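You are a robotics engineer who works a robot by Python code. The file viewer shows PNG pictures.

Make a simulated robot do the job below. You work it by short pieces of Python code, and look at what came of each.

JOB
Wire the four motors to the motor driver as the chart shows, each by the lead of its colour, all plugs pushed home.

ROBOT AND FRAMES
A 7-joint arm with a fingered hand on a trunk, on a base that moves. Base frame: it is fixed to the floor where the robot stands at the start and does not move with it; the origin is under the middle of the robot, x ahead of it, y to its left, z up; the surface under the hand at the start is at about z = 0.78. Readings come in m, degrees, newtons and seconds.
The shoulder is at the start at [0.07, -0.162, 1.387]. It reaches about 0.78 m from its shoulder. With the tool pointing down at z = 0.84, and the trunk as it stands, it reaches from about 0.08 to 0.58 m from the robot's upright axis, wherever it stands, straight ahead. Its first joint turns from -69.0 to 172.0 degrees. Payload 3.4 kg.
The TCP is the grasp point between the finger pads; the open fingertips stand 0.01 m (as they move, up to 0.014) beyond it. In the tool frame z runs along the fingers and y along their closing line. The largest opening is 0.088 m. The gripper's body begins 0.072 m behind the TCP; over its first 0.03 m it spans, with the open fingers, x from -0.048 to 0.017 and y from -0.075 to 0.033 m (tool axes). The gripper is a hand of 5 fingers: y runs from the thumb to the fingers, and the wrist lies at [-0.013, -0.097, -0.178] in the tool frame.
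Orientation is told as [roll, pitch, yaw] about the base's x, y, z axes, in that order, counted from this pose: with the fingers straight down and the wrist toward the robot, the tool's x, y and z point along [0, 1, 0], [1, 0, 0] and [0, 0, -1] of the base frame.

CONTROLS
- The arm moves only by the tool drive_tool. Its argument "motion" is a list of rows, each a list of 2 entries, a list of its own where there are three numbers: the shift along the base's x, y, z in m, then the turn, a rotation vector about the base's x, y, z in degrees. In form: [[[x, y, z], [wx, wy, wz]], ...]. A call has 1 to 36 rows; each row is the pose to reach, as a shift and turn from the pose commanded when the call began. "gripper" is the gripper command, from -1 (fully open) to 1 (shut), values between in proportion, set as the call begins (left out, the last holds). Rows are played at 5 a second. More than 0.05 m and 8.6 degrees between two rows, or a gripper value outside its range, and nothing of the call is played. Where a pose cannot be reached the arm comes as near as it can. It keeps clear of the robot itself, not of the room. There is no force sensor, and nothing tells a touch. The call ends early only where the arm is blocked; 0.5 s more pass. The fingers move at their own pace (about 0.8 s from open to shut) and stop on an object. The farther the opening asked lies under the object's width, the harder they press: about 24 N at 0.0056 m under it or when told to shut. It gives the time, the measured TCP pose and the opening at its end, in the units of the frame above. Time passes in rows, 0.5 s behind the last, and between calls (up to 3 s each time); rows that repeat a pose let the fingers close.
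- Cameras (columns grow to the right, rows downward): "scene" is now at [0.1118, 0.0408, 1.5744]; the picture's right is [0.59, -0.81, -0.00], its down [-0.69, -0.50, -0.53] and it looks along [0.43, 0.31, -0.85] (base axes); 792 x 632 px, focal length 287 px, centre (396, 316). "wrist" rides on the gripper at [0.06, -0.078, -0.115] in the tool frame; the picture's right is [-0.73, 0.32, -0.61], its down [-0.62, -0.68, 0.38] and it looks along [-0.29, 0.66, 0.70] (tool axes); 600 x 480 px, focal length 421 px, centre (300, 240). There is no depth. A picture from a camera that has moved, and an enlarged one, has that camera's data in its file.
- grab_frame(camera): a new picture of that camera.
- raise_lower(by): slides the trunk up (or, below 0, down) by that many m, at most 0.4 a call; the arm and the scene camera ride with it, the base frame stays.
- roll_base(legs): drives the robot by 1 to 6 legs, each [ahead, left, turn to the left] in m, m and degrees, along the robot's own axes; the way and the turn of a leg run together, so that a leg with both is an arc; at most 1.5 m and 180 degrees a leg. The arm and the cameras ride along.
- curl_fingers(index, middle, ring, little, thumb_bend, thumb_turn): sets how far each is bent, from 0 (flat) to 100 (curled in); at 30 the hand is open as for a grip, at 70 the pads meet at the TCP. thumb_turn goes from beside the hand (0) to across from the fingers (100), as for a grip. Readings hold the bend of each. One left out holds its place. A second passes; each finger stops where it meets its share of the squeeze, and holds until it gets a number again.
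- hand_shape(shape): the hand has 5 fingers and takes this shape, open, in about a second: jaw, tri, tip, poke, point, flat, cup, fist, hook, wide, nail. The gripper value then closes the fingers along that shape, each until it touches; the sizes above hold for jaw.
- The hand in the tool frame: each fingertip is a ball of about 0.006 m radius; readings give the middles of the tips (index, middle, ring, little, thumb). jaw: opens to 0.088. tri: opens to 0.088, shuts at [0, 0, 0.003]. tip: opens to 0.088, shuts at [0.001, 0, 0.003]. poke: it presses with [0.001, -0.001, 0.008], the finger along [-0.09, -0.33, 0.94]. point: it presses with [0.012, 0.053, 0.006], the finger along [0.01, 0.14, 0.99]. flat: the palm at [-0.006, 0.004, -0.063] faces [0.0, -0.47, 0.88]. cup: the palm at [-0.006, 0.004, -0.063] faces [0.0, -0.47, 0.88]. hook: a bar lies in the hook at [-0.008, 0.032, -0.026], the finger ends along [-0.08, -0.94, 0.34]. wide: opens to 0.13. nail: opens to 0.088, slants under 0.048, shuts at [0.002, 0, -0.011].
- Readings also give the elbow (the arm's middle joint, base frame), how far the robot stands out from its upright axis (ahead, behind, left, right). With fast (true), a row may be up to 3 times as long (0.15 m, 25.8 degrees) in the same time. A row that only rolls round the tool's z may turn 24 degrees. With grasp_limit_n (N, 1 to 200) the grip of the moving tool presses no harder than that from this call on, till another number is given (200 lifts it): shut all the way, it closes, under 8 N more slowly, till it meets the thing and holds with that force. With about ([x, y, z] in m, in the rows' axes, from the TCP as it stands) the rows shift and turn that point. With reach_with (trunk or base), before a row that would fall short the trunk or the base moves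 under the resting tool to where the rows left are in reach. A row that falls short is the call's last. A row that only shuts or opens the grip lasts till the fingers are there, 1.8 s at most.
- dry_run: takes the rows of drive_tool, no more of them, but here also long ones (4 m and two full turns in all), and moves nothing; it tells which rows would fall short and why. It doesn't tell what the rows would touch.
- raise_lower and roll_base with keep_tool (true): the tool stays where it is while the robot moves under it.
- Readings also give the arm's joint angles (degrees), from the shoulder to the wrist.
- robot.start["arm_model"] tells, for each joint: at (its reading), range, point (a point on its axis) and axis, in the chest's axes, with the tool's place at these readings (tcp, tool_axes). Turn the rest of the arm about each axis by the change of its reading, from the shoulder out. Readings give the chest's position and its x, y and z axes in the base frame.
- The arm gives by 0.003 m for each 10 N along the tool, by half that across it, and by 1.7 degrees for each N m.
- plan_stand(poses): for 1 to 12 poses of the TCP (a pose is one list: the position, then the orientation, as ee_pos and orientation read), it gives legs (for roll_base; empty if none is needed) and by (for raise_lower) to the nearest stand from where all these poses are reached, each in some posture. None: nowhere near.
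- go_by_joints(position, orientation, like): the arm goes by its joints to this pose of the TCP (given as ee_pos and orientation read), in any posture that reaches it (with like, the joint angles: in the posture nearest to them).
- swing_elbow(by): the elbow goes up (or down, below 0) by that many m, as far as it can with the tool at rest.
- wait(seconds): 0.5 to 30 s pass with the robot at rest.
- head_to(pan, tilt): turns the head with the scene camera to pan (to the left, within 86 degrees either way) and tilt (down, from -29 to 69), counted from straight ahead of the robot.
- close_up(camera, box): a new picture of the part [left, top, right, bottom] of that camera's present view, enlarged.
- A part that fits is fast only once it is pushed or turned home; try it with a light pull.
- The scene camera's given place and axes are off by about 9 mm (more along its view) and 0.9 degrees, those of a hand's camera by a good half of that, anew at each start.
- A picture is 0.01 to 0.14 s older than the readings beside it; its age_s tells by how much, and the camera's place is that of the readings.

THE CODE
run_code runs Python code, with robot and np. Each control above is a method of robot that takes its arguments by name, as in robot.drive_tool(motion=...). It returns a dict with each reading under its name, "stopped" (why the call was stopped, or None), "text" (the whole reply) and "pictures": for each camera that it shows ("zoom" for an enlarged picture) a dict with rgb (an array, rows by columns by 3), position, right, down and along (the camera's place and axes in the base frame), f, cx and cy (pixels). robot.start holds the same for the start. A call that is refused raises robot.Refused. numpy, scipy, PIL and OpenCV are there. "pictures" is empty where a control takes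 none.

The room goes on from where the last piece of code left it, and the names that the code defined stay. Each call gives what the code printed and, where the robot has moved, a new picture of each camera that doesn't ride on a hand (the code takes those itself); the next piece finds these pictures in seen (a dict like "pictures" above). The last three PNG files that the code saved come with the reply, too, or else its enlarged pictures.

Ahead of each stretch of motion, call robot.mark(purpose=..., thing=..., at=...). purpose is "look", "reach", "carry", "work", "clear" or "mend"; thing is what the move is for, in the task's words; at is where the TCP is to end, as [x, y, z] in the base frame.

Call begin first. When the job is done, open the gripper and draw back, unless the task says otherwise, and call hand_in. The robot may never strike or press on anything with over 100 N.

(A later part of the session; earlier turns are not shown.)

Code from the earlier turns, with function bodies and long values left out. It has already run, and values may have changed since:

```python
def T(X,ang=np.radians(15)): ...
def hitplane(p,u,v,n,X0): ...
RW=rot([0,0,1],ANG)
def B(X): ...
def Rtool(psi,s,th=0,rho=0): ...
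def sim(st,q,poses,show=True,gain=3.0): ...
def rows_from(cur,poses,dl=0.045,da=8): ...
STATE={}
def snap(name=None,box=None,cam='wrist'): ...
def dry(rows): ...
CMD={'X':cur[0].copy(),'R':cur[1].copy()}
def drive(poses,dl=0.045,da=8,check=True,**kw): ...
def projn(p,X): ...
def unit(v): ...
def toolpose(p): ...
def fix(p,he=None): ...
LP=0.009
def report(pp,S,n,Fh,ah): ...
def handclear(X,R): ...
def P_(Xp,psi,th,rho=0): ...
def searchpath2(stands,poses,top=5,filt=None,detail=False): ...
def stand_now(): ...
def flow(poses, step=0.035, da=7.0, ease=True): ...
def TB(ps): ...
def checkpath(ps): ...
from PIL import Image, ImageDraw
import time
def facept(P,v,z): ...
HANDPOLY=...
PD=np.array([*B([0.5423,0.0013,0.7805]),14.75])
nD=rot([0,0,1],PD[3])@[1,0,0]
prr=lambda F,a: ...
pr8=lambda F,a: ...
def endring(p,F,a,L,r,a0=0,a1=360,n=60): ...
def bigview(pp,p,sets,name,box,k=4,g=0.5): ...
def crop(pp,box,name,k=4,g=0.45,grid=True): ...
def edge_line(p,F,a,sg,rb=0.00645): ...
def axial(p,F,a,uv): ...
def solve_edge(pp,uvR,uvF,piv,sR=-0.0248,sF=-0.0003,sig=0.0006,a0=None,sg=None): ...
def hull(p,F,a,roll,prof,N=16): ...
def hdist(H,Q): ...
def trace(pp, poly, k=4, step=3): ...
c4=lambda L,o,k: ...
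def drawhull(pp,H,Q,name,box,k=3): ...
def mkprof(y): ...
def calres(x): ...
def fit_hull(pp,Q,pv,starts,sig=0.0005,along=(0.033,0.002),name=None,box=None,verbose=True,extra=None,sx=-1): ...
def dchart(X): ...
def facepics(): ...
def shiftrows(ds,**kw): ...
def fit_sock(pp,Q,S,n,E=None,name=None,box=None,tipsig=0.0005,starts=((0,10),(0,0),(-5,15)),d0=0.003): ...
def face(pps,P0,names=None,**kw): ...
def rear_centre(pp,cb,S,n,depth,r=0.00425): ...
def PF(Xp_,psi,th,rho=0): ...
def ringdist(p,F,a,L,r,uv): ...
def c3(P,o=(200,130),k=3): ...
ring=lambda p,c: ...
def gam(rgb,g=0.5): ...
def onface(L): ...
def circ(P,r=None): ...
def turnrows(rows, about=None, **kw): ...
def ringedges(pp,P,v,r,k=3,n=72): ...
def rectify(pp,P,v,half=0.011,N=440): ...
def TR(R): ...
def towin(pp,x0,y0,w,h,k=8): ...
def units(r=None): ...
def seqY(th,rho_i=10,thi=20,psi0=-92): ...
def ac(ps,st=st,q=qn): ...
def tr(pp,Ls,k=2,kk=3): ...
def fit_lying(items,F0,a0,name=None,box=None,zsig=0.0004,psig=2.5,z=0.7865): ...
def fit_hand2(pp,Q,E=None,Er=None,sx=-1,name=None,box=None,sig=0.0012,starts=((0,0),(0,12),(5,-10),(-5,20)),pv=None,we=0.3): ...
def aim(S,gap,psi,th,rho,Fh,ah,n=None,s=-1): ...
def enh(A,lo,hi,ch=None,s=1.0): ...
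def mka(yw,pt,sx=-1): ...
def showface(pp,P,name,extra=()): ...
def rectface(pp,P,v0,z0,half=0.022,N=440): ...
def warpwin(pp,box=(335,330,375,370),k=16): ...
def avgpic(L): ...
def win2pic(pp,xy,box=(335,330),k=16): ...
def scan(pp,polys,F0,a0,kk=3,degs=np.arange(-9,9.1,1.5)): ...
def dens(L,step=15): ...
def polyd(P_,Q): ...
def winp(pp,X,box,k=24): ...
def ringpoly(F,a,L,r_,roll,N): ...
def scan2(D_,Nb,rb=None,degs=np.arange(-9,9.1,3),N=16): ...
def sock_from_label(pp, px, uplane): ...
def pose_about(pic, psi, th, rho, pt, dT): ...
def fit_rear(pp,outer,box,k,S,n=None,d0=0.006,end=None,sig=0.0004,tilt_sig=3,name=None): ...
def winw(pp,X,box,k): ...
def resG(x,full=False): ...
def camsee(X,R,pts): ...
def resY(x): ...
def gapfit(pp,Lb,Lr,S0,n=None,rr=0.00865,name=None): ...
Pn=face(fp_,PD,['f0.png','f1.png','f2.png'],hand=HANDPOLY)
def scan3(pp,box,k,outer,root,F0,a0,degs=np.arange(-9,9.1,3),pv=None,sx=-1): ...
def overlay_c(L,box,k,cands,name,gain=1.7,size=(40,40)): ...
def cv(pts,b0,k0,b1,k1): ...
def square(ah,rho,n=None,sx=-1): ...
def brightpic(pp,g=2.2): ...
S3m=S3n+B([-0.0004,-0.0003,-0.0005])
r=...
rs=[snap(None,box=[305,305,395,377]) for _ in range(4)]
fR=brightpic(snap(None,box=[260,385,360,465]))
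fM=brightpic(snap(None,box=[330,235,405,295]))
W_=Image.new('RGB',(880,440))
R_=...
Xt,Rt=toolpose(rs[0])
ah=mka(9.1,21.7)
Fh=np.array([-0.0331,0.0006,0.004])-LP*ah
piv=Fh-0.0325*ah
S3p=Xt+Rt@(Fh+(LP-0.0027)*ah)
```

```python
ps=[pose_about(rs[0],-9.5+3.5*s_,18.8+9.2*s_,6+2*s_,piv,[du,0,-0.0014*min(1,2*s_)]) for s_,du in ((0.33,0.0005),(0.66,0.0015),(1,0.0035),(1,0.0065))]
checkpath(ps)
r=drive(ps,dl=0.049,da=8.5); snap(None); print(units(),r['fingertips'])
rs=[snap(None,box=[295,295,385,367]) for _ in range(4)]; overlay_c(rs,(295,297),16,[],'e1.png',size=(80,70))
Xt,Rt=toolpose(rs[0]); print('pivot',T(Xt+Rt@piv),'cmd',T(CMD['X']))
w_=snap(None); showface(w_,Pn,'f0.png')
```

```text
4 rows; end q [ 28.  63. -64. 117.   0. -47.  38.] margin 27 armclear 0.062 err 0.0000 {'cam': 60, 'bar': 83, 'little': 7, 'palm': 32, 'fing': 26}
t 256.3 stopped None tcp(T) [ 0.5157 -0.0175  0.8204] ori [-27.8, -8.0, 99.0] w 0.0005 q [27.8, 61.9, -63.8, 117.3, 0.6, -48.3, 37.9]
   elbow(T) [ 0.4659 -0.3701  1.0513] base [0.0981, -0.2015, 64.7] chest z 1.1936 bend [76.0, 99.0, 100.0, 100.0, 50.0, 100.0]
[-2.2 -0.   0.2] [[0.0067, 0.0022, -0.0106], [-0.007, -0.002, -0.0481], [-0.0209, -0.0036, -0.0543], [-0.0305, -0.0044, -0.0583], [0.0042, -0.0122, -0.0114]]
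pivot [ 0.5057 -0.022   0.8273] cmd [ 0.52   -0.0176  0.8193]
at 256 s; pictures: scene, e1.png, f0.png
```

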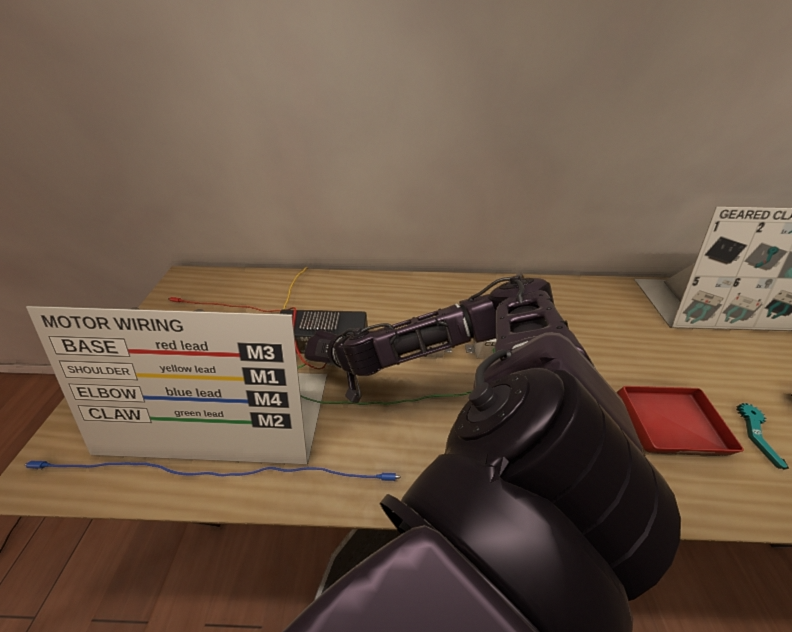

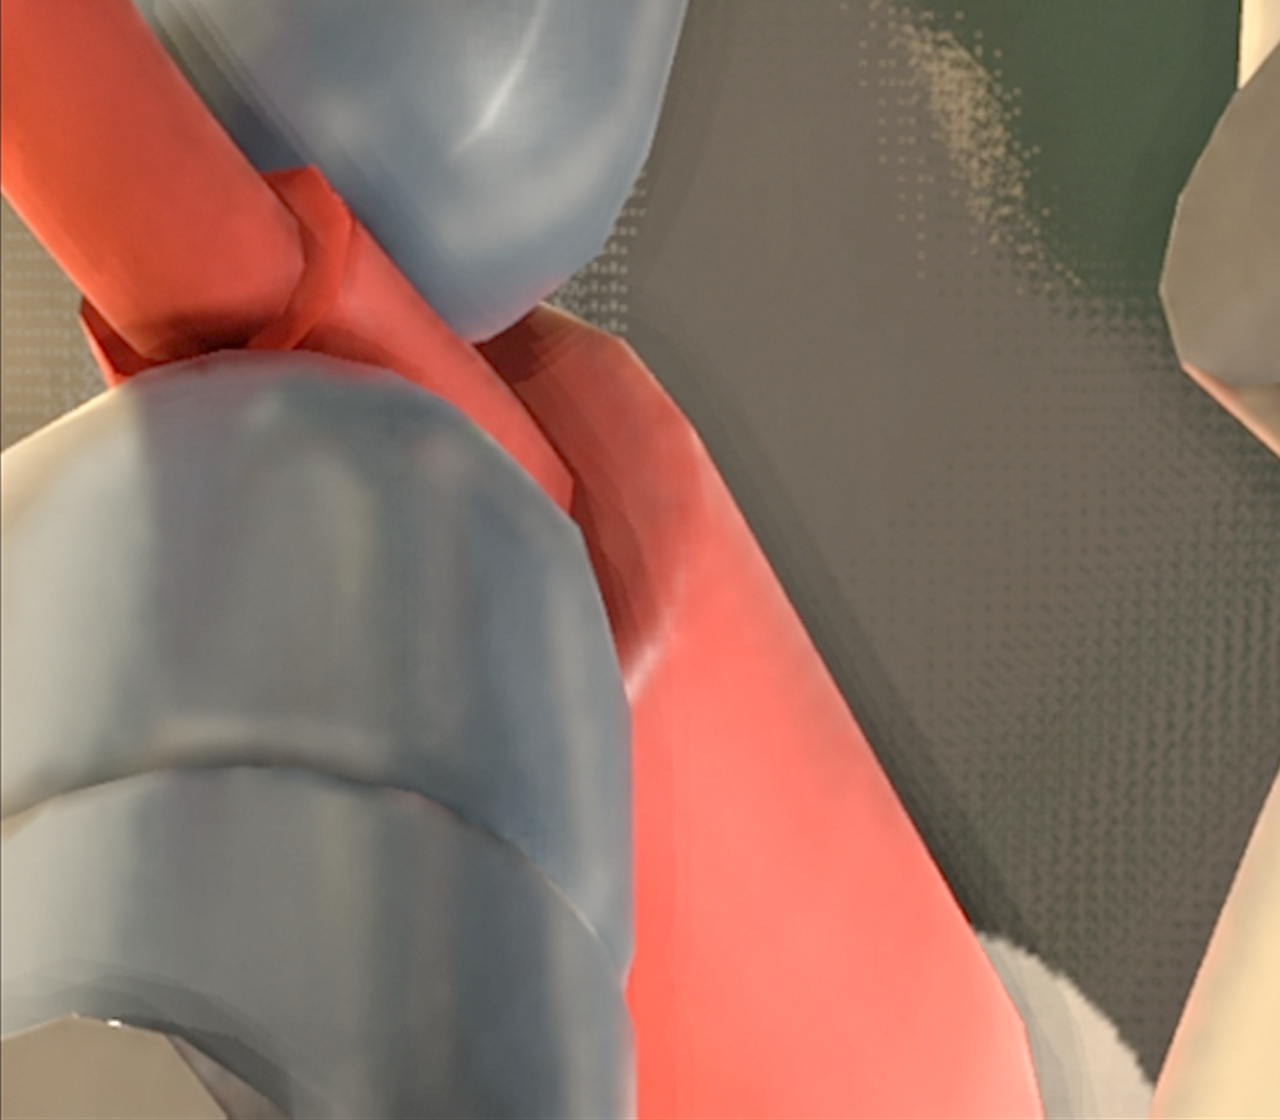

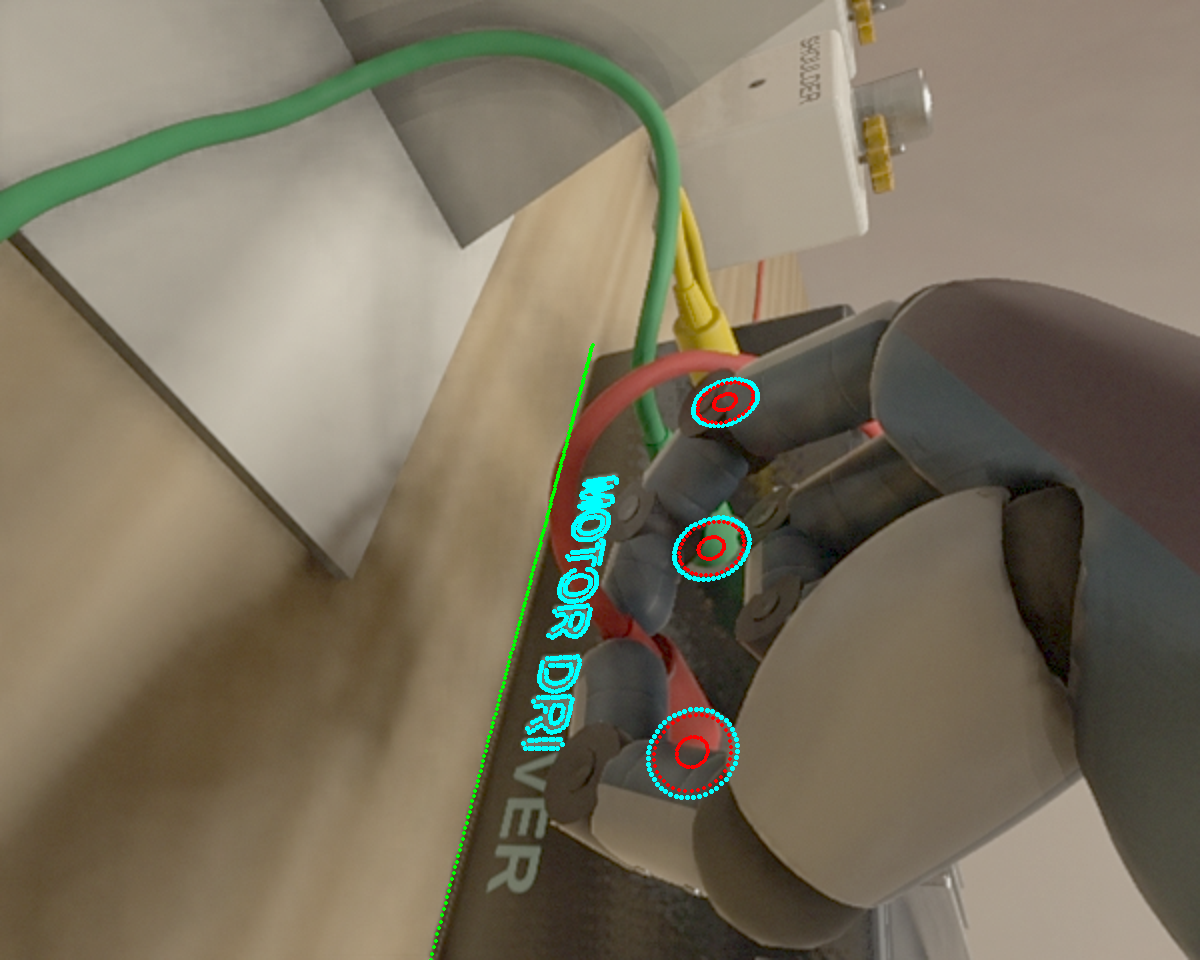

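```python
fp_=facepics(); Pn3=face(fp_,Pn,None,hand=HANDPOLY); S3q=facept(Pn3,-0.024,0.045); print(T(S3q))
uv=winw(rs[0],ringpoly(S3q,nD,0,0.00865,0,200),(295,297),16); print('ring check mm',(polyd(uv,np.array([(980,931),(1050,968),(1110,1025),(1150,1085)],float))/16/2.9).round(2))
F_,a_=fit_rear(rs[0],[(543,302),(622,337),(690,425),(1022,1012),(1041,1110)],(295,297),16,S3q,sig=0.0002)
```

```text
face [0.5413 0.0016 0.7812] 14.58 n [165, 9, 21] med 0.32 sd mm [0.08 0.08 0.06]
[ 0.5411 -0.0224  0.8262]
ring check mm [0.13 0.21 0.3  0.3 ]
cost 3.5 depth/left/up [3.2 0.1 0. ] yaw/pitch [ 0.8 -1.5]
in hand [-0.0206 -0.0033  0.0034] [-0.859  0.111  0.5  ] tips rel. rear (along,left,up) [array([-4. ,  9. , -0.2]), array([-3.6, -5.6, -0.4])]
at 256 s; pictures: 829_zoom.png, 830_zoom.png, 831_zoom.png
```

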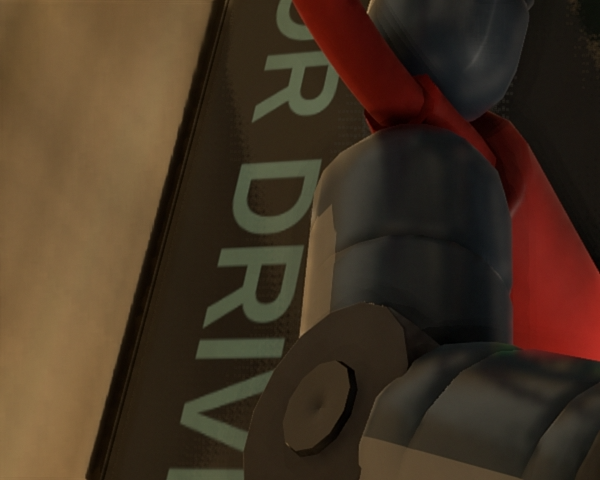

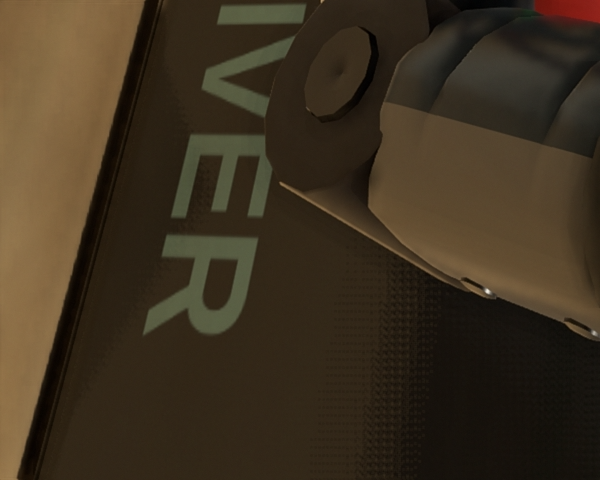

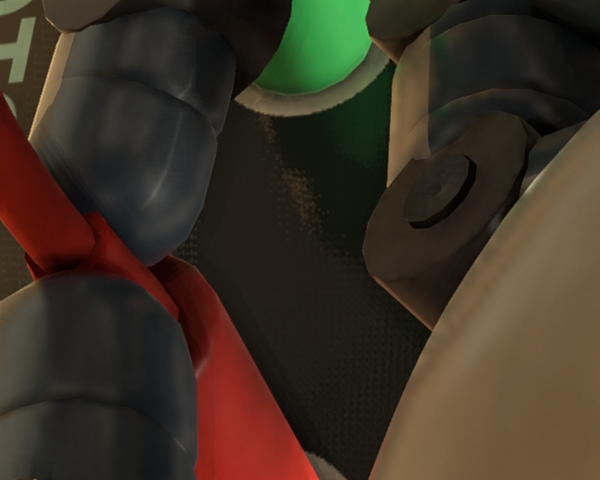

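```python
r=shiftrows([[0.002,0.0002,-0.0009],[0.004,0.0002,-0.0011],[0.006,0.0002,-0.0011],[0.008,0.0002,-0.0011]]); snap(None); print(units(),r['fingertips'])
rs=[snap(None,box=[290,290,390,370]) for _ in range(4)]; overlay_c(rs,(295,292),16,[],'e1.png',size=(80,75))
fp_=facepics(); Pn3=face(fp_,Pn3,None,hand=HANDPOLY); S3q=facept(Pn3,-0.024,0.045); Xt,Rt=toolpose(rs[0]); print(T(S3q),'pivot',T(Xt+Rt@piv),handclear(T(Xt),RW.T@Rt))
```

```text
t 257.3 stopped None tcp(T) [ 0.5215 -0.0168  0.8189] ori [-27.9, -8.1, 99.2] w 0.0008 q [28.0, 62.3, -63.6, 116.1, 1.1, -46.6, 37.6]
   elbow(T) [ 0.4691 -0.3756  1.0525] base [0.0981, -0.2015, 64.7] chest z 1.1923 bend [76.0, 99.0, 100.0, 100.0, 50.0, 100.0]
[-3.1 -0.1  0.3] [[0.0067, 0.0022, -0.0106], [-0.007, -0.002, -0.0481], [-0.0209, -0.0036, -0.0543], [-0.0305, -0.0044, -0.0583], [0.0042, -0.0122, -0.0114]]
face [0.5419 0.0021 0.7797] 14.64 n [162, 0, 9] med 0.31 sd mm [0.12 0.13 0.09]
[ 0.5418 -0.0219  0.8247] pivot [ 0.5118 -0.022   0.8255] {'cam': 67, 'bar': 89, 'little': 5, 'palm': 31, 'fing': 24}
at 257 s; pictures: scene, e1.png
```

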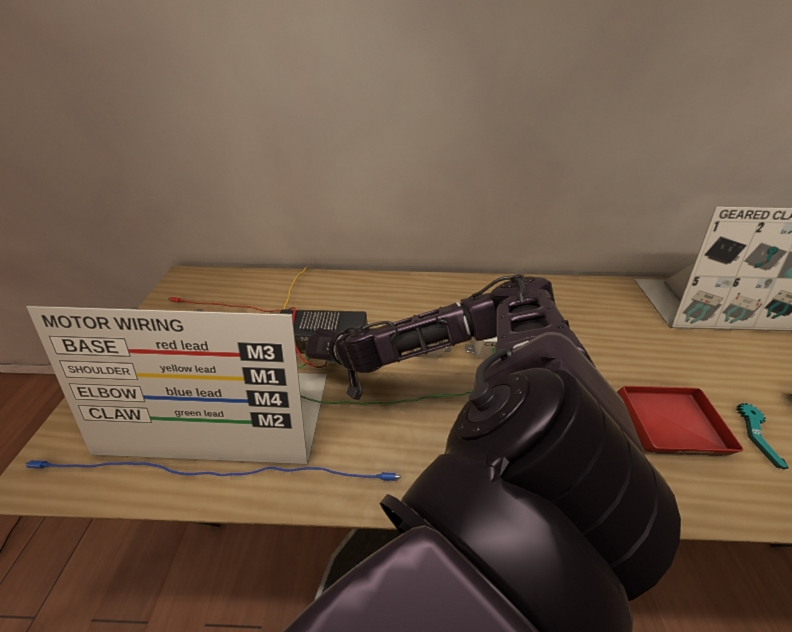

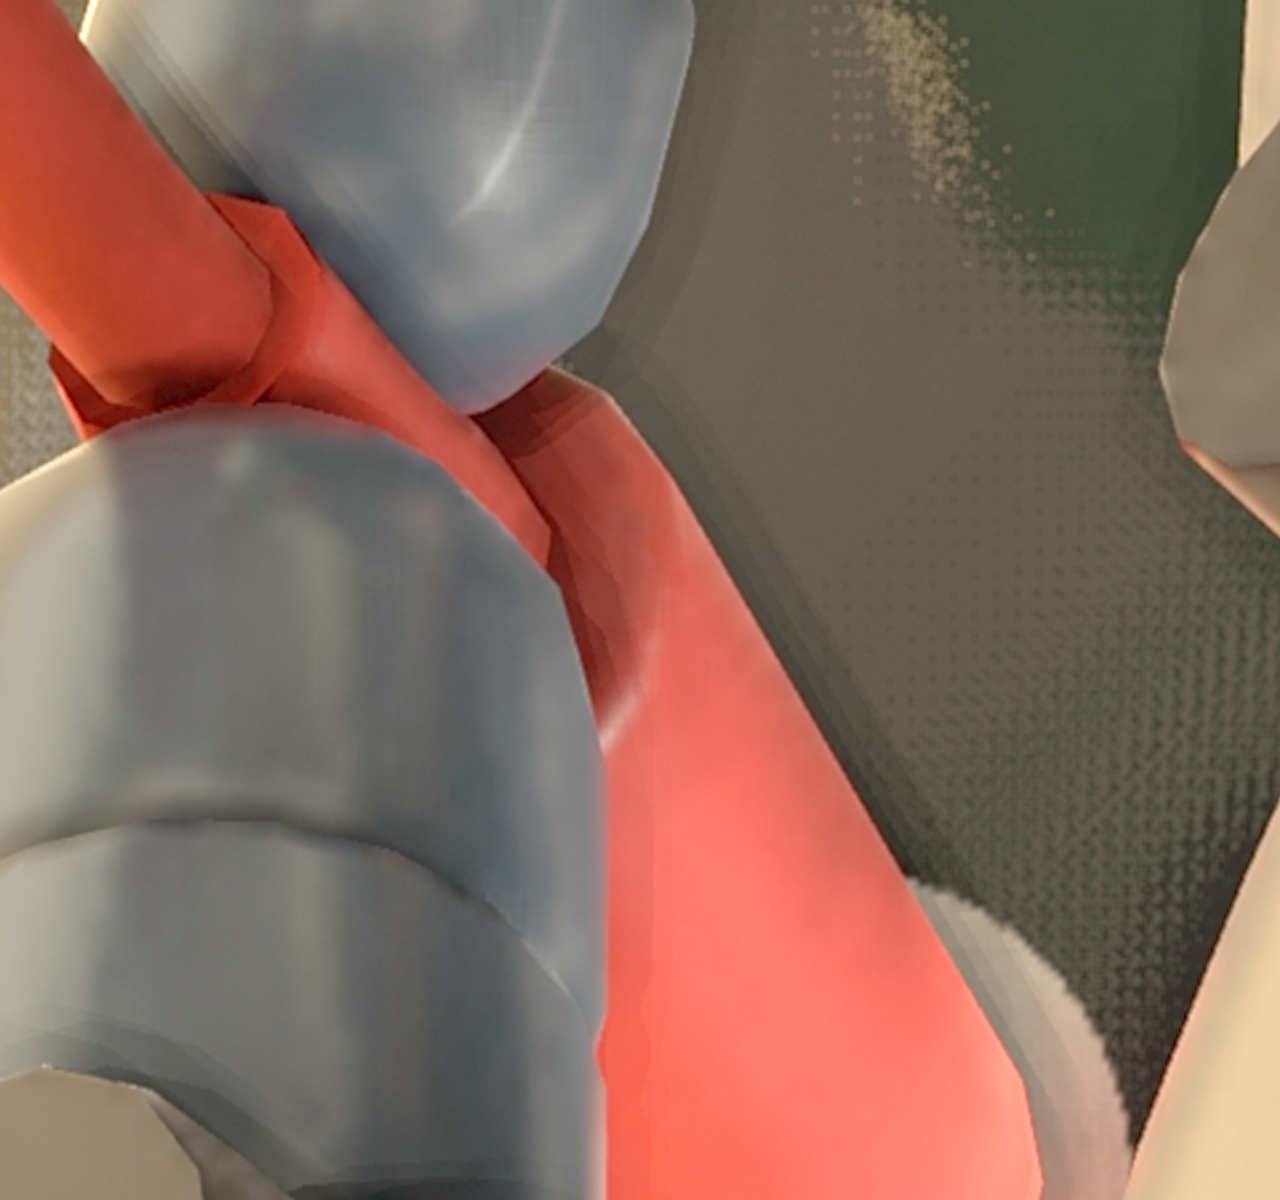

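```python
F_,a_=fit_rear(rs[0],[(555,366),(606,392),(675,480),(1020,1072),(1043,1185)],(295,292),16,S3q,sig=0.0002,d0=0.008)
```

```text
cost 5.9 depth/left/up [ 8.4 -0.1  0. ] yaw/pitch [ 0.4 -0.5]
in hand [-0.0204 -0.0031  0.0033] [-0.868  0.103  0.485] tips rel. rear (along,left,up) [array([-3.8,  8.4,  0.1]), array([-3.4, -6.2, -0. ])]
at 257 s; pictures: none, as the robot has not moved
```

```python
r=shiftrows([[0.002,0,0],[0.0042,0,0]]); snap(None); print(units(),r['fingertips'])
rs=[snap(None,box=[290,290,390,370]) for _ in range(4)]; overlay_c(rs,(295,292),16,[],'e1.png',size=(80,75))
fp_=facepics(); Pn3=face(fp_,Pn3,None,hand=HANDPOLY); S3q=facept(Pn3,-0.024,0.045); print(T(S3q),T(CMD['X']))
```

```text
t 258.1 stopped None tcp(T) [ 0.5219 -0.0165  0.8185] ori [-27.8, -8.1, 99.3] w 0.0016 q [28.1, 62.3, -63.6, 115.6, 1.5, -45.9, 37.4]
   elbow(T) [ 0.4676 -0.3756  1.0534] base [0.098, -0.2015, 64.7] chest z 1.1918 bend [76.0, 99.0, 100.0, 100.0, 50.0, 100.0]
[-5.  -0.3  0.5] [[0.0067, 0.0022, -0.0106], [-0.007, -0.002, -0.0481], [-0.0209, -0.0036, -0.0543], [-0.0305, -0.0044, -0.0583], [0.0047, -0.0122, -0.0117]]
face [0.5421 0.002  0.7807] 14.61 n [164, 0, 11] med 0.31 sd mm [0.11 0.12 0.08]
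[ 0.542  -0.022   0.8257] [ 0.5322 -0.0174  0.8182]
at 258 s; pictures: scene, e1.png
```

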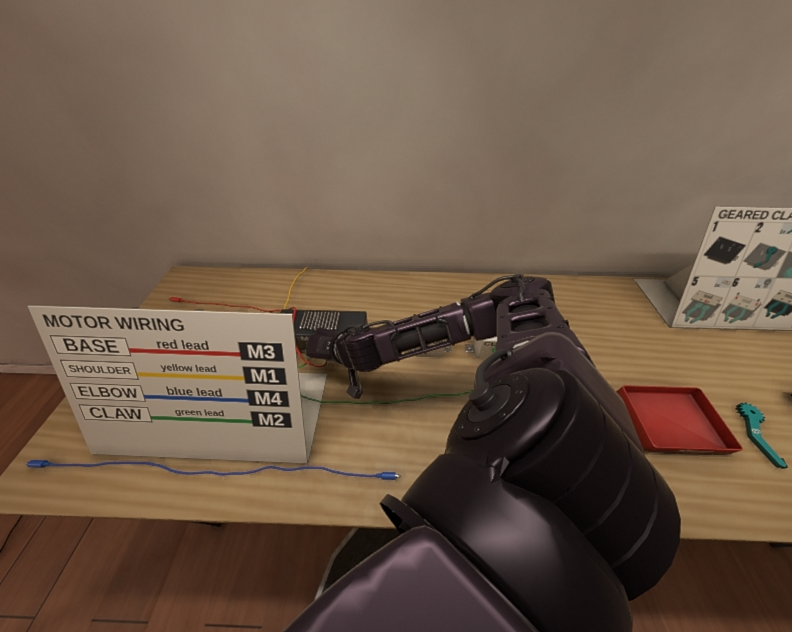

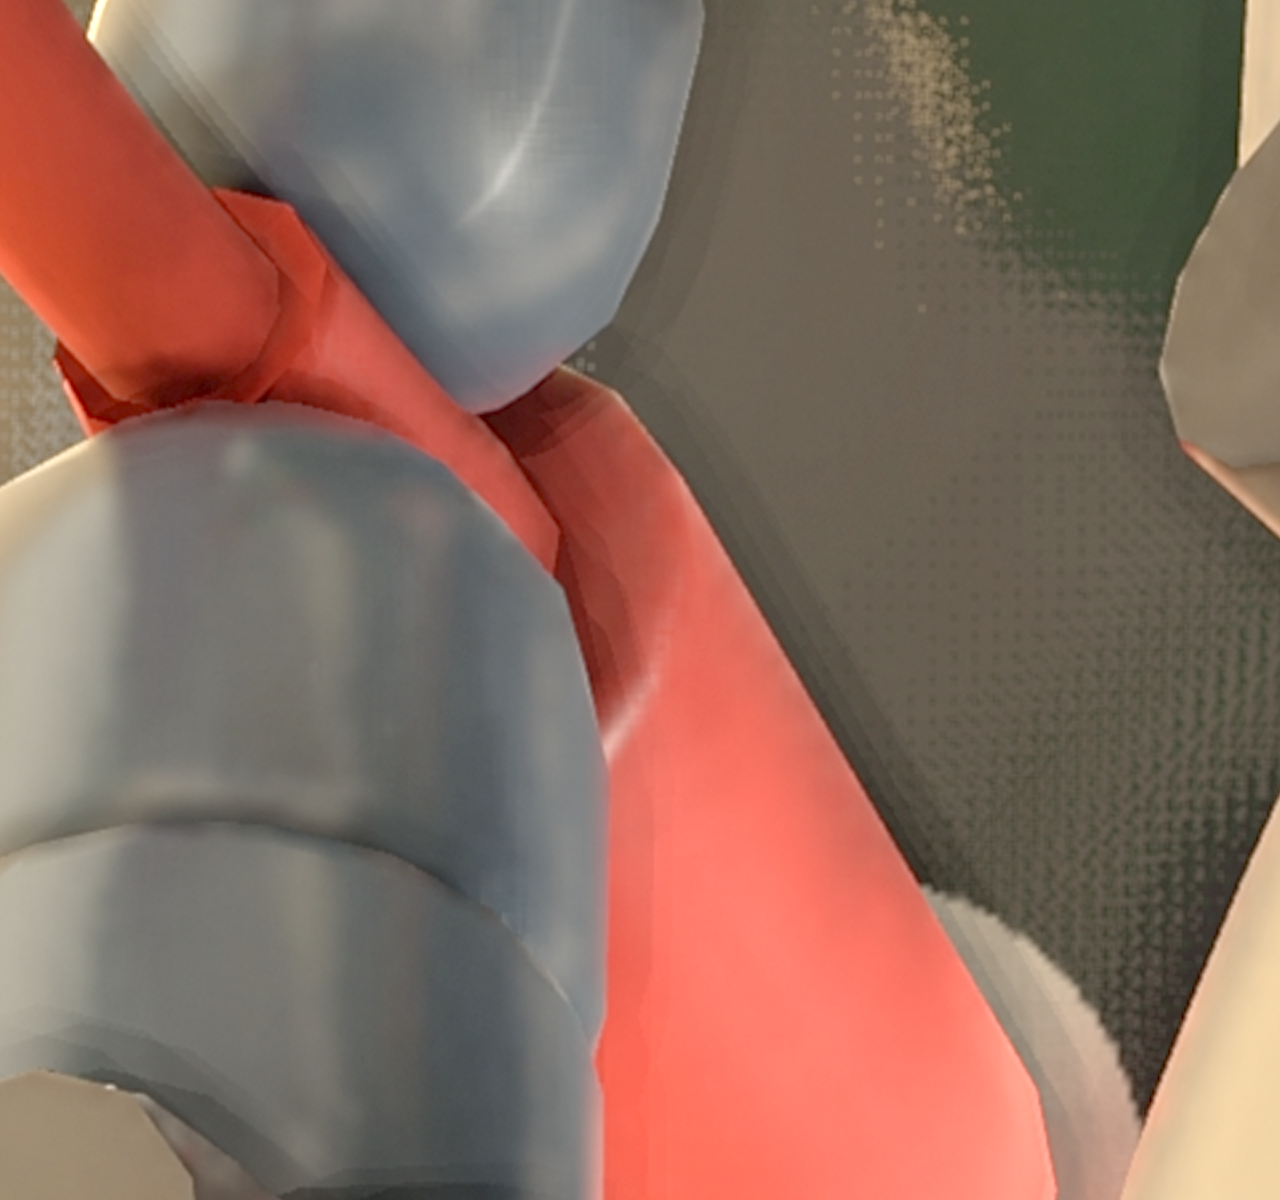

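```python
sB=snap('sB.png',cam='scene',box=[355,455,415,503])
```

```text
at 258 s; pictures: sB.png
```

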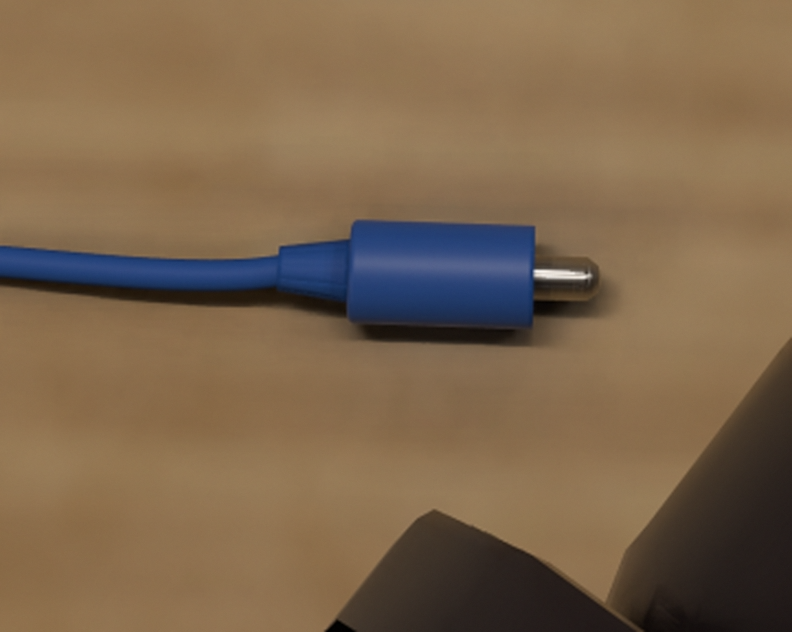

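```python
onz_=lambda pp,u,v,z=0.7865:T(hitplane(pp,u,v,[0,0,1],[0,0,z]))
bR=onz_(sB,350,273); bF=onz_(sB,533,277); print('rear',bR,'front',bF,np.linalg.norm(bF-bR),np.degrees(np.arctan2(*(bF-bR)[1::-1])))
sx_=snap(None,cam='scene'); print('M4 by scene',T(hitplane(sx_,*projn(sx_,np.array([facept(PD,-0.072,0.045)]))[0],nD,PD[:3])))
aB=unit(bF-bR); XpB=bR-0.005*aB; psiB=np.degrees(np.arctan2(aB[1],aB[0]))
S4_=facept(PD,-0.072,0.045)+B([-0.0008,0.0007,0])
wayP=[P_([0.505,-0.022,0.87],-6,22,8),P_([0.45,-0.09,0.90],-35,15,4),P_([0.33,-0.16,0.875],-78,12,0),P_([XpB[0],XpB[1],0.83],psiB,12,0),P_([XpB[0],XpB[1],0.7865],psiB,12,0)]
wayC=[P_([XpB[0],XpB[1],0.83],psiB,12,0),P_([0.35,-0.14,0.85],-60,14,2),P_([0.44,-0.09,0.84],-15,17,5),P_([0.495,-0.07,0.826],-3,19,6),P_([0.515,-0.07,0.826],-6,28,8)]
for X,R in wayP+wayC: print(X.round(3),handclear(X,R))
q,w=sim(stand_now(),STATE['joint angles'],wayP+wayC,gain=0); print(w)
q,w=sim(stand_now(),STATE['joint angles'],wayP+wayC,gain=3,show=False); print(w)
rows=rows_from((CMD['X'],CMD['R']),TB(wayP+wayC),0.3,40); print(len(rows),dry(rows))
```

```text
rear [ 0.2729 -0.1516  0.7865] front [ 0.2732 -0.1777  0.7865] 0.02605365833465592 -89.29218015696418
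M4 by scene [ 0.542  -0.0707  0.8254]
[ 0.511 -0.02   0.861] {'cam': 63, 'bar': 83, 'little': 38, 'palm': 63, 'fing': 39}
[ 0.454 -0.091  0.89 ] {'cam': 81, 'bar': 98, 'little': 93, 'palm': 67, 'fing': 90}
[ 0.332 -0.163  0.865] {'cam': 127, 'bar': 147, 'little': 111, 'palm': 112, 'fing': 94}
[ 0.274 -0.15   0.82 ] {'cam': 128, 'bar': 138, 'little': 66, 'palm': 80, 'fing': 49}
[ 0.274 -0.15   0.776] {'cam': 85, 'bar': 94, 'little': 23, 'palm': 37, 'fing': 5}
[ 0.274 -0.15   0.82 ] {'cam': 128, 'bar': 138, 'little': 66, 'palm': 80, 'fing': 49}
[ 0.353 -0.143  0.84 ] {'cam': 124, 'bar': 140, 'little': 87, 'palm': 86, 'fing': 69}
[ 0.445 -0.089  0.83 ] {'cam': 112, 'bar': 128, 'little': 71, 'palm': 72, 'fing': 57}
[ 0.5   -0.068  0.816] {'cam': 105, 'bar': 117, 'little': 17, 'palm': 36, 'fing': 42}
[ 0.522 -0.068  0.817] {'cam': 86, 'bar': 100, 'little': 5, 'palm': 30, 'fing': 25}
   [ 0.5106 -0.0203  0.8608] [ 33.  68. -63. 123.  14. -46.  35.] mar 21 clear 0.058 err 0.0 elbow [ 0.48 -0.38  1.08]
   [ 0.4545 -0.091   0.8901] [ 26.  70. -59. 144.  12. -81.  63.] mar 0 clear 0.056 err 0.0055 elbow [ 0.47 -0.4   1.09]
   [ 0.3318 -0.1634  0.8647] [ 18.  49. -75. 144.  -2. -81. 104.] mar 0 clear 0.066 err 0.3011 elbow [ 0.42 -0.35  0.98]
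   [ 0.2738 -0.1503  0.8197] [-41. -17. -24. 142. -63. -81.  42.] mar 0 clear 0.074 err 0.3444 elbow [ 0.02 -0.33  0.96]
   [ 0.2738 -0.1503  0.7762] [-42. -18. -18. 134. -60. -79.  48.] mar 0 clear 0.085 err 0.0005 elbow [ 0.02 -0.34  0.96]
   [ 0.2738 -0.1503  0.8197] [-43. -22. -21. 142. -64. -81.  39.] mar 0 clear 0.107 err 0.0012 elbow [ 0.   -0.32  0.97]
   [ 0.3532 -0.1428  0.8399] [-33.  -7.  -7. 144. -33. -81.   9.] mar 0 clear 0.111 err 0.0484 elbow [ 0.09 -0.35  0.92]
   [ 0.4449 -0.0894  0.8302] [-21.  27.   3. 135.  19. -67. -12.] mar 0 clear 0.074 err 0.0455 elbow [ 0.27 -0.42  0.93]
   [ 0.5    -0.0683  0.8164] [-14.  38.   0. 121.  36. -55. -24.] mar 13 clear 0.078 err 0.0 elbow [ 0.33 -0.42  0.95]
   [ 0.5216 -0.0685  0.8174] [-15.  33.   1. 121.  23. -50. -24.] mar 23 clear 0.074 err 0.0 elbow [ 0.31 -0.41  0.94]
(np.float64(0.0), np.float64(0.055978100580234044), np.float64(0.3443571903645022))
(np.float64(0.0), np.float64(-0.01702457710059347), np.float64(0.3829625401632993))
12 would fall short: row 3, 4, 5, 6, 7, 8, 9, 10 (row 3: joint 4, 6 at its end (1 is at the shoulder); short by 0.073 m and 21.0 degrees; another posture of the arm reaches the last pose; with reach_with the robot looks for a place from which the rows are in reach)
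at 258 s; pictures: scene
```

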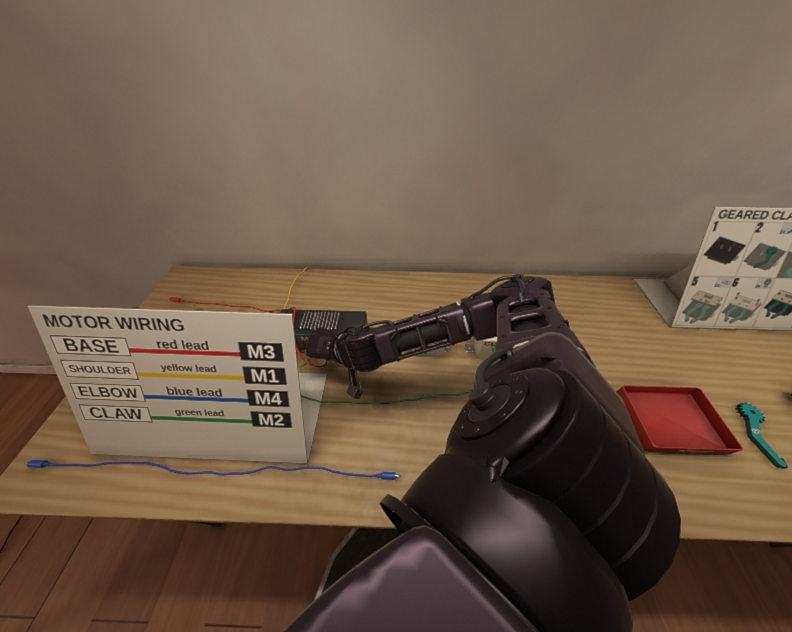

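```python
t0=time.time()
pp_=[wayP[3],wayP[4]]+wayC
stands=[(u_,v_,h_,c_) for u_ in (-0.12,-0.06,-0.01,0.04) for v_ in (-0.38,-0.30,-0.22,-0.14) for h_ in (30,50,70) for c_ in (1.194,1.28,1.36)]
resB=searchpath2(stands,pp_,top=12); print(time.time()-t0)
```

```text
[-0.12 -0.14 50.    1.36] mar 21 at [1, 1] clear 0.11 err 0.0 [[-27, -1, 13, 106, -30, -58, 45], [29, 50, -79, 39, 40, 22, 4]]
[-0.12 -0.14 70.    1.36] mar 20 at [3, 0] clear 0.11 err 0.0 [[-38, -2, 26, 108, -25, -57, 57], [-14, 50, -11, 41, -2, 24, 24]]
[ 0.04 -0.14 30.    1.36] mar 20 at [0, 5] clear 0.11 err 0.0 [[-38, 0, -21, 108, -53, -61, 62], [10, 39, -50, 79, 3, -10, 2]]
[ 0.04 -0.14 50.    1.36] mar 18 at [0, 5] clear 0.11 err 0.0 [[-45, -3, -11, 111, -52, -63, 73], [-17, 43, -21, 86, -26, -8, 33]]
[-0.01 -0.14 30.    1.36] mar 17 at [0, 5] clear 0.11 err 0.0 [[-31, 3, -18, 107, -46, -64, 58], [21, 39, -59, 68, 22, -4, -9]]
[-0.01 -0.14 50.    1.36] mar 17 at [0, 5] clear 0.11 err 0.0 [[-40, 2, -6, 112, -44, -64, 68], [-9, 46, -25, 76, -14, -2, 26]]
[-0.06 -0.14 30.    1.36] mar 16 at [2, 1] clear 0.11 err 0.0001 [[-26, -7, -4, 105, -41, -56, 41], [49, 36, -109, 53, 83, 16, -34]]
[-0.12 -0.22 70.    1.36] mar 16 at [0, 5] clear 0.11 err 0.0 [[-26, -4, 22, 105, -31, -65, 55], [1, 52, -33, 43, 21, 16, 13]]
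[-0.06 -0.14 50.    1.36] mar 16 at [2, 1] clear 0.11 err 0.0 [[-34, -7, 9, 110, -38, -56, 50], [4, 50, -39, 63, 19, 5, 2]]
[-0.06 -0.14 70.    1.36] mar 14 at [3, 0] clear 0.11 err 0.0 [[-46, 4, 9, 112, -33, -64, 76], [-29, 40, 11, 64, -36, 13, 45]]
[-0.06 -0.22 70.    1.36] mar 12 at [2, 1] clear 0.11 err 0.0 [[-31, -11, 16, 109, -39, -64, 60], [-17, 45, -7, 65, -1, 2, 19]]
[-0.01 -0.14 30.    1.28] mar 12 at [2, 1] clear 0.11 err 0.0 [[-38, -11, -10, 126, -45, -65, 34], [11, 42, -36, 90, 39, -24, -33]]
22.04469871520996
at 258 s; pictures: none, as the robot has not moved
```

```python
s0=stand_now(); print(s0)
stands=[(s0[0],s0[1],s0[2],c_) for c_ in (1.33,1.37,1.41,1.44)]+[(s0[0],s0[1],h_,c_) for h_ in (10,20,30,40) for c_ in (1.33,1.37,1.41)]+[(0.04,-0.14,h_,c_) for h_ in (30,40,50) for c_ in (1.36,1.40)]
resB=searchpath2(stands,pp_,top=22)
```

```text
(np.float64(0.04250869338817077), np.float64(-0.2199983204172943), 49.7, 1.1918)
[ 0.04 -0.14 30.    1.4 ] mar 22 at [1, 1] clear 0.11 err 0.0 [[-34, 0, -20, 97, -56, -57, 69], [12, 33, -51, 66, -7, -2, 10]]
[ 0.04 -0.14 40.    1.4 ] mar 21 at [1, 1] clear 0.11 err 0.0 [[-38, -1, -15, 99, -55, -58, 74], [-1, 36, -35, 70, -22, -2, 23]]
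[ 0.04 -0.14 50.    1.4 ] mar 21 at [1, 1] clear 0.11 err 0.0 [[-41, -2, -10, 101, -54, -59, 80], [-14, 35, -18, 73, -38, 0, 37]]
[ 0.04 -0.14 30.    1.36] mar 20 at [0, 5] clear 0.11 err 0.0 [[-38, 0, -21, 108, -53, -61, 62], [10, 39, -50, 79, 3, -10, 2]]
[ 0.04 -0.14 40.    1.36] mar 19 at [0, 5] clear 0.11 err 0.0 [[-41, -1, -16, 110, -53, -62, 68], [-3, 43, -37, 83, -11, -10, 17]]
[ 0.04 -0.14 50.    1.36] mar 18 at [0, 5] clear 0.11 err 0.0 [[-45, -3, -11, 111, -52, -63, 73], [-17, 43, -21, 86, -26, -8, 33]]
[ 0.0425 -0.22   49.7     1.44  ] mar 17 at [1, 1] clear 0.11 err 0.0 [[-26, -6, -17, 82, -58, -63, 87], [1, 22, -19, 53, -40, 4, 29]]
[ 0.0425 -0.22   40.      1.41  ] mar 16 at [0, 5] clear 0.11 err 0.0 [[-27, -6, -22, 89, -59, -65, 77], [9, 26, -40, 62, -17, -6, 16]]
[ 0.0425 -0.22   30.      1.41  ] mar 16 at [1, 1] clear 0.11 err 0.0 [[-24, -7, -27, 86, -60, -63, 74], [18, 20, -52, 55, -6, -4, 5]]
[ 0.0425 -0.22   20.      1.37  ] mar 15 at [1, 1] clear 0.11 err 0.0 [[-26, -8, -33, 94, -60, -65, 63], [25, 18, -61, 63, 12, -13, -11]]
[ 0.0425 -0.22   49.7     1.41  ] mar 15 at [0, 5] clear 0.11 err 0.0 [[-29, -6, -17, 92, -57, -67, 81], [-1, 30, -28, 66, -29, -6, 28]]
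[ 0.0425 -0.22   20.      1.41  ] mar 14 at [1, 1] clear 0.11 err 0.0 [[-22, -8, -32, 82, -62, -61, 70], [26, 12, -64, 45, 8, -1, -6]]
[ 0.0425 -0.22   10.      1.37  ] mar 14 at [1, 1] clear 0.11 err 0.0 [[-24, -8, -39, 90, -61, -63, 59], [31, 9, -72, 53, 25, -10, -22]]
[ 0.0425 -0.22   30.      1.37  ] mar 14 at [0, 5] clear 0.11 err 0.0 [[-28, -7, -28, 97, -59, -68, 66], [17, 26, -52, 70, 2, -14, -1]]
[ 0.0425 -0.22   10.      1.33  ] mar 13 at [0, 5] clear 0.11 err 0.0 [[-27, -8, -40, 100, -60, -68, 52], [29, 13, -64, 67, 24, -21, -25]]
[ 0.0425 -0.22   40.      1.37  ] mar 12 at [0, 5] clear 0.11 err 0.0 [[-30, -7, -23, 100, -57, -69, 70], [7, 33, -42, 76, -7, -15, 11]]
[ 0.0425 -0.22   20.      1.33  ] mar 11 at [0, 5] clear 0.11 err 0.0 [[-28, -8, -35, 103, -59, -70, 56], [23, 22, -57, 75, 16, -22, -16]]
[ 0.0425 -0.22   49.7     1.37  ] mar 10 at [0, 5] clear 0.11 err 0.0 [[-33, -6, -17, 103, -56, -71, 74], [-3, 37, -31, 80, -17, -14, 23]]
[ 0.0425 -0.22   30.      1.33  ] mar 9 at [0, 5] clear 0.11 err 0.0 [[-30, -7, -30, 107, -58, -72, 60], [15, 30, -49, 82, 9, -23, -6]]
[ 0.0425 -0.22   40.      1.33  ] mar 7 at [0, 5] clear 0.11 err 0.0 [[-33, -7, -24, 110, -57, -74, 64], [6, 37, -40, 88, 1, -22, 4]]
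[ 0.0425 -0.22   49.7     1.33  ] mar 5 at [0, 5] clear 0.11 err 0.0 [[-35, -7, -19, 113, -55, -76, 68], [-6, 42, -29, 91, -8, -22, 17]]
at 258 s; pictures: none, as the robot has not moved
```

```python
wayO=[P_([0.507,-0.023,0.85],-6,25,8),P_([0.508,-0.035,0.88],-12,18,12),P_([0.505,-0.06,0.895],-22,13,12)]
for X,R in wayO: print(X.round(3),handclear(X,R),camsee(X,R,[S3q,S3q-0.026*nD]))
q1,w=sim(s0,STATE['joint angles'],wayO,gain=0,show=False); print(q1.round(),w)
for gain in (0,3):
    q=q1
    for c_ in np.linspace(1.194,1.415,8)[1:]:
        q,w=sim((*s0[:3],c_),q,[wayO[-1]],gain=gain,show=False)
    print('after lift',q.round(),w)
    q,w=sim((*s0[:3],1.415),q,wayP[1:]+wayC,gain=gain); print(w)
```

```text
[ 0.513 -0.021  0.841] {'cam': 65, 'bar': 86, 'little': 23, 'palm': 52, 'fing': 32} ([[304.0, 369.0], [274.0, 335.0]], 'angle off axis 37')
[ 0.513 -0.033  0.871] {'cam': 70, 'bar': 91, 'little': 44, 'palm': 68, 'fing': 41} ([[257.0, 354.0], [219.0, 328.0]], 'angle off axis 45')
[ 0.51  -0.059  0.885] {'cam': 78, 'bar': 99, 'little': 58, 'palm': 83, 'fing': 52} ([[245.0, 307.0], [207.0, 290.0]], 'angle off axis 48')
[ 25.  77. -56. 131.  11. -50.  57.] (np.float64(13.07927267334017), np.float64(0.061313110825740175), np.float64(2.625352150125345e-12))
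after lift [  9.  49. -56.  88. -27. -27.  72.] (np.float64(51.86016583934699), np.float64(0.08201579402904706), np.float64(3.1939995740287996e-11))
   [ 0.4545 -0.091   0.8901] [  5.  48. -58. 102. -19. -54.  69.] mar 27 clear 0.076 err 0.0 elbow [ 0.39 -0.38  1.19]
   [ 0.3318 -0.1634  0.8647] [-18.  28. -44. 106. -31. -81.  89.] mar 0 clear 0.08 err 0.0254 elbow [ 0.26 -0.4   1.14]
   [ 0.2738 -0.1503  0.8197] [-21.  10. -37.  90. -43. -81.  95.] mar 0 clear 0.128 err 0.0168 elbow [ 0.18 -0.36  1.12]
   [ 0.2738 -0.1503  0.7762] [-17.   7. -38.  76. -44. -74. 102.] mar 3 clear 0.085 err 0.0 elbow [ 0.18 -0.33  1.11]
   [ 0.2738 -0.1503  0.8197] [-21.   9. -37.  90. -44. -81.  95.] mar 0 clear 0.107 err 0.0018 elbow [ 0.18 -0.36  1.12]
   [ 0.3532 -0.1428  0.8399] [-17.  27. -41.  98. -37. -67.  77.] mar 2 clear 0.12 err 0.0 elbow [ 0.26 -0.4   1.14]
   [ 0.4449 -0.0894  0.8302] [ -0.  42. -53.  85. -31. -27.  61.] mar 18 clear 0.094 err 0.0 elbow [ 0.37 -0.38  1.17]
   [ 0.5    -0.0683  0.8164] [  8.  40. -52.  67. -37.  -6.  59.] mar 60 clear 0.078 err 0.0 elbow [ 0.38 -0.35  1.17]
   [ 0.5216 -0.0685  0.8174] [  1.  31. -33.  65. -52.  -7.  55.] mar 54 clear 0.074 err 0.0 elbow [ 0.34 -0.34  1.14]
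(np.float64(0.0), np.float64(0.0737976879584157), np.float64(0.02536298075439258))
after lift [  8.  49. -55.  88. -27. -27.  72.] (np.float64(51.950390600850405), np.float64(0.08201579402928479), np.float64(3.125500248344902e-11))
   [ 0.4545 -0.091   0.8901] [  4.  48. -58. 102. -19. -54.  69.] mar 27 clear 0.076 err 0.0 elbow [ 0.39 -0.38  1.19]
   [ 0.3318 -0.1634  0.8647] [-20.  25. -40. 106. -33. -81.  86.] mar 0 clear 0.08 err 0.0124 elbow [ 0.25 -0.4   1.14]
   [ 0.2738 -0.1503  0.8197] [-22.   8. -34.  90. -45. -80.  93.] mar 0 clear 0.128 err 0.0049 elbow [ 0.17 -0.36  1.12]
   [ 0.2738 -0.1503  0.7762] [-19.   4. -31.  76. -49. -71.  98.] mar 6 clear 0.085 err 0.0 elbow [ 0.16 -0.33  1.12]
   [ 0.2738 -0.1503  0.8197] [-24.   4. -29.  90. -49. -76.  90.] mar 5 clear 0.107 err 0.0 elbow [ 0.15 -0.35  1.12]
   [ 0.3532 -0.1428  0.8399] [-24.  18. -28.  98. -41. -60.  67.] mar 8 clear 0.12 err 0.0 elbow [ 0.21 -0.4   1.13]
   [ 0.4449 -0.0894  0.8302] [ -5.  39. -42.  85. -26. -24.  48.] mar 25 clear 0.094 err 0.0 elbow [ 0.34 -0.39  1.16]
   [ 0.5    -0.0683  0.8164] [  7.  39. -49.  67. -24.  -5.  44.] mar 62 clear 0.078 err 0.0 elbow [ 0.38 -0.35  1.17]
   [ 0.5216 -0.0685  0.8174] [ -1.  29. -29.  65. -38.  -5.  38.] mar 52 clear 0.074 err 0.0 elbow [ 0.33 -0.34  1.14]
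(np.float64(0.0), np.float64(0.07379767330253931), np.float64(0.012369506019233216))
at 258 s; pictures: none, as the robot has not moved
```

```python
robot.mark(purpose='clear',thing='red lead plug in M3',at=[float(v) for v in B(wayO[-1][0])])
r=shiftrows([[-0.005,0,0],[-0.0105,0,0]]); print(units(r))
ps=[(CMD['X']+B([-0.001,0,0]),CMD['R'])]+flow(TB(wayO),step=0.024); checkpath(ps)
r=drive(ps,dl=0.049,da=8.5,gripper=0.4545)
w_=snap(None); gam(w_['rgb']).resize((1200,960),Image.LANCZOS).save('wY.png')
uv=projn(fix(w_),np.array([S3q-0.012*nD]))[0]; zR3=snap(None,box=[uv[0]-55,uv[1]-44,uv[0]+55,uv[1]+44]); gam(zR3['rgb']).resize((1200,960),Image.LANCZOS).save('zZ.png')
```

```text
t 258.9 stopped None tcp(T) [ 0.521  -0.0169  0.8185] ori [-28.3, -8.2, 99.1] w 0.0012 q [27.5, 62.0, -63.4, 116.6, 0.3, -47.4, 37.8]
   elbow(T) [ 0.4661 -0.3729  1.0498] base [0.0983, -0.2014, 64.7] chest z 1.1928 bend [76.0, 99.0, 100.0, 100.0, 50.0, 100.0]
[-0.9 -0.1  0.2]
8 rows; end q [ 25.  77. -56. 131.  10. -50.  57.] margin 13 armclear 0.061 err 0.0000 {'cam': 65, 'bar': 86, 'little': 6, 'palm': 32, 'fing': 26}
t 260.9 stopped None tcp(T) [ 0.5112 -0.0588  0.885 ] ori [-13.0, -12.0, 82.9] w 0.0244 q [25.0, 75.5, -55.6, 131.1, 10.9, -51.2, 55.7]
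   elbow(T) [ 0.4754 -0.4187  1.1071] base [0.0981, -0.2015, 64.7] chest z 1.1917 bend [70.0, 93.0, 95.0, 96.0, 50.0, 100.0]
at 261 s; pictures: scene, wY.png, zZ.png
```

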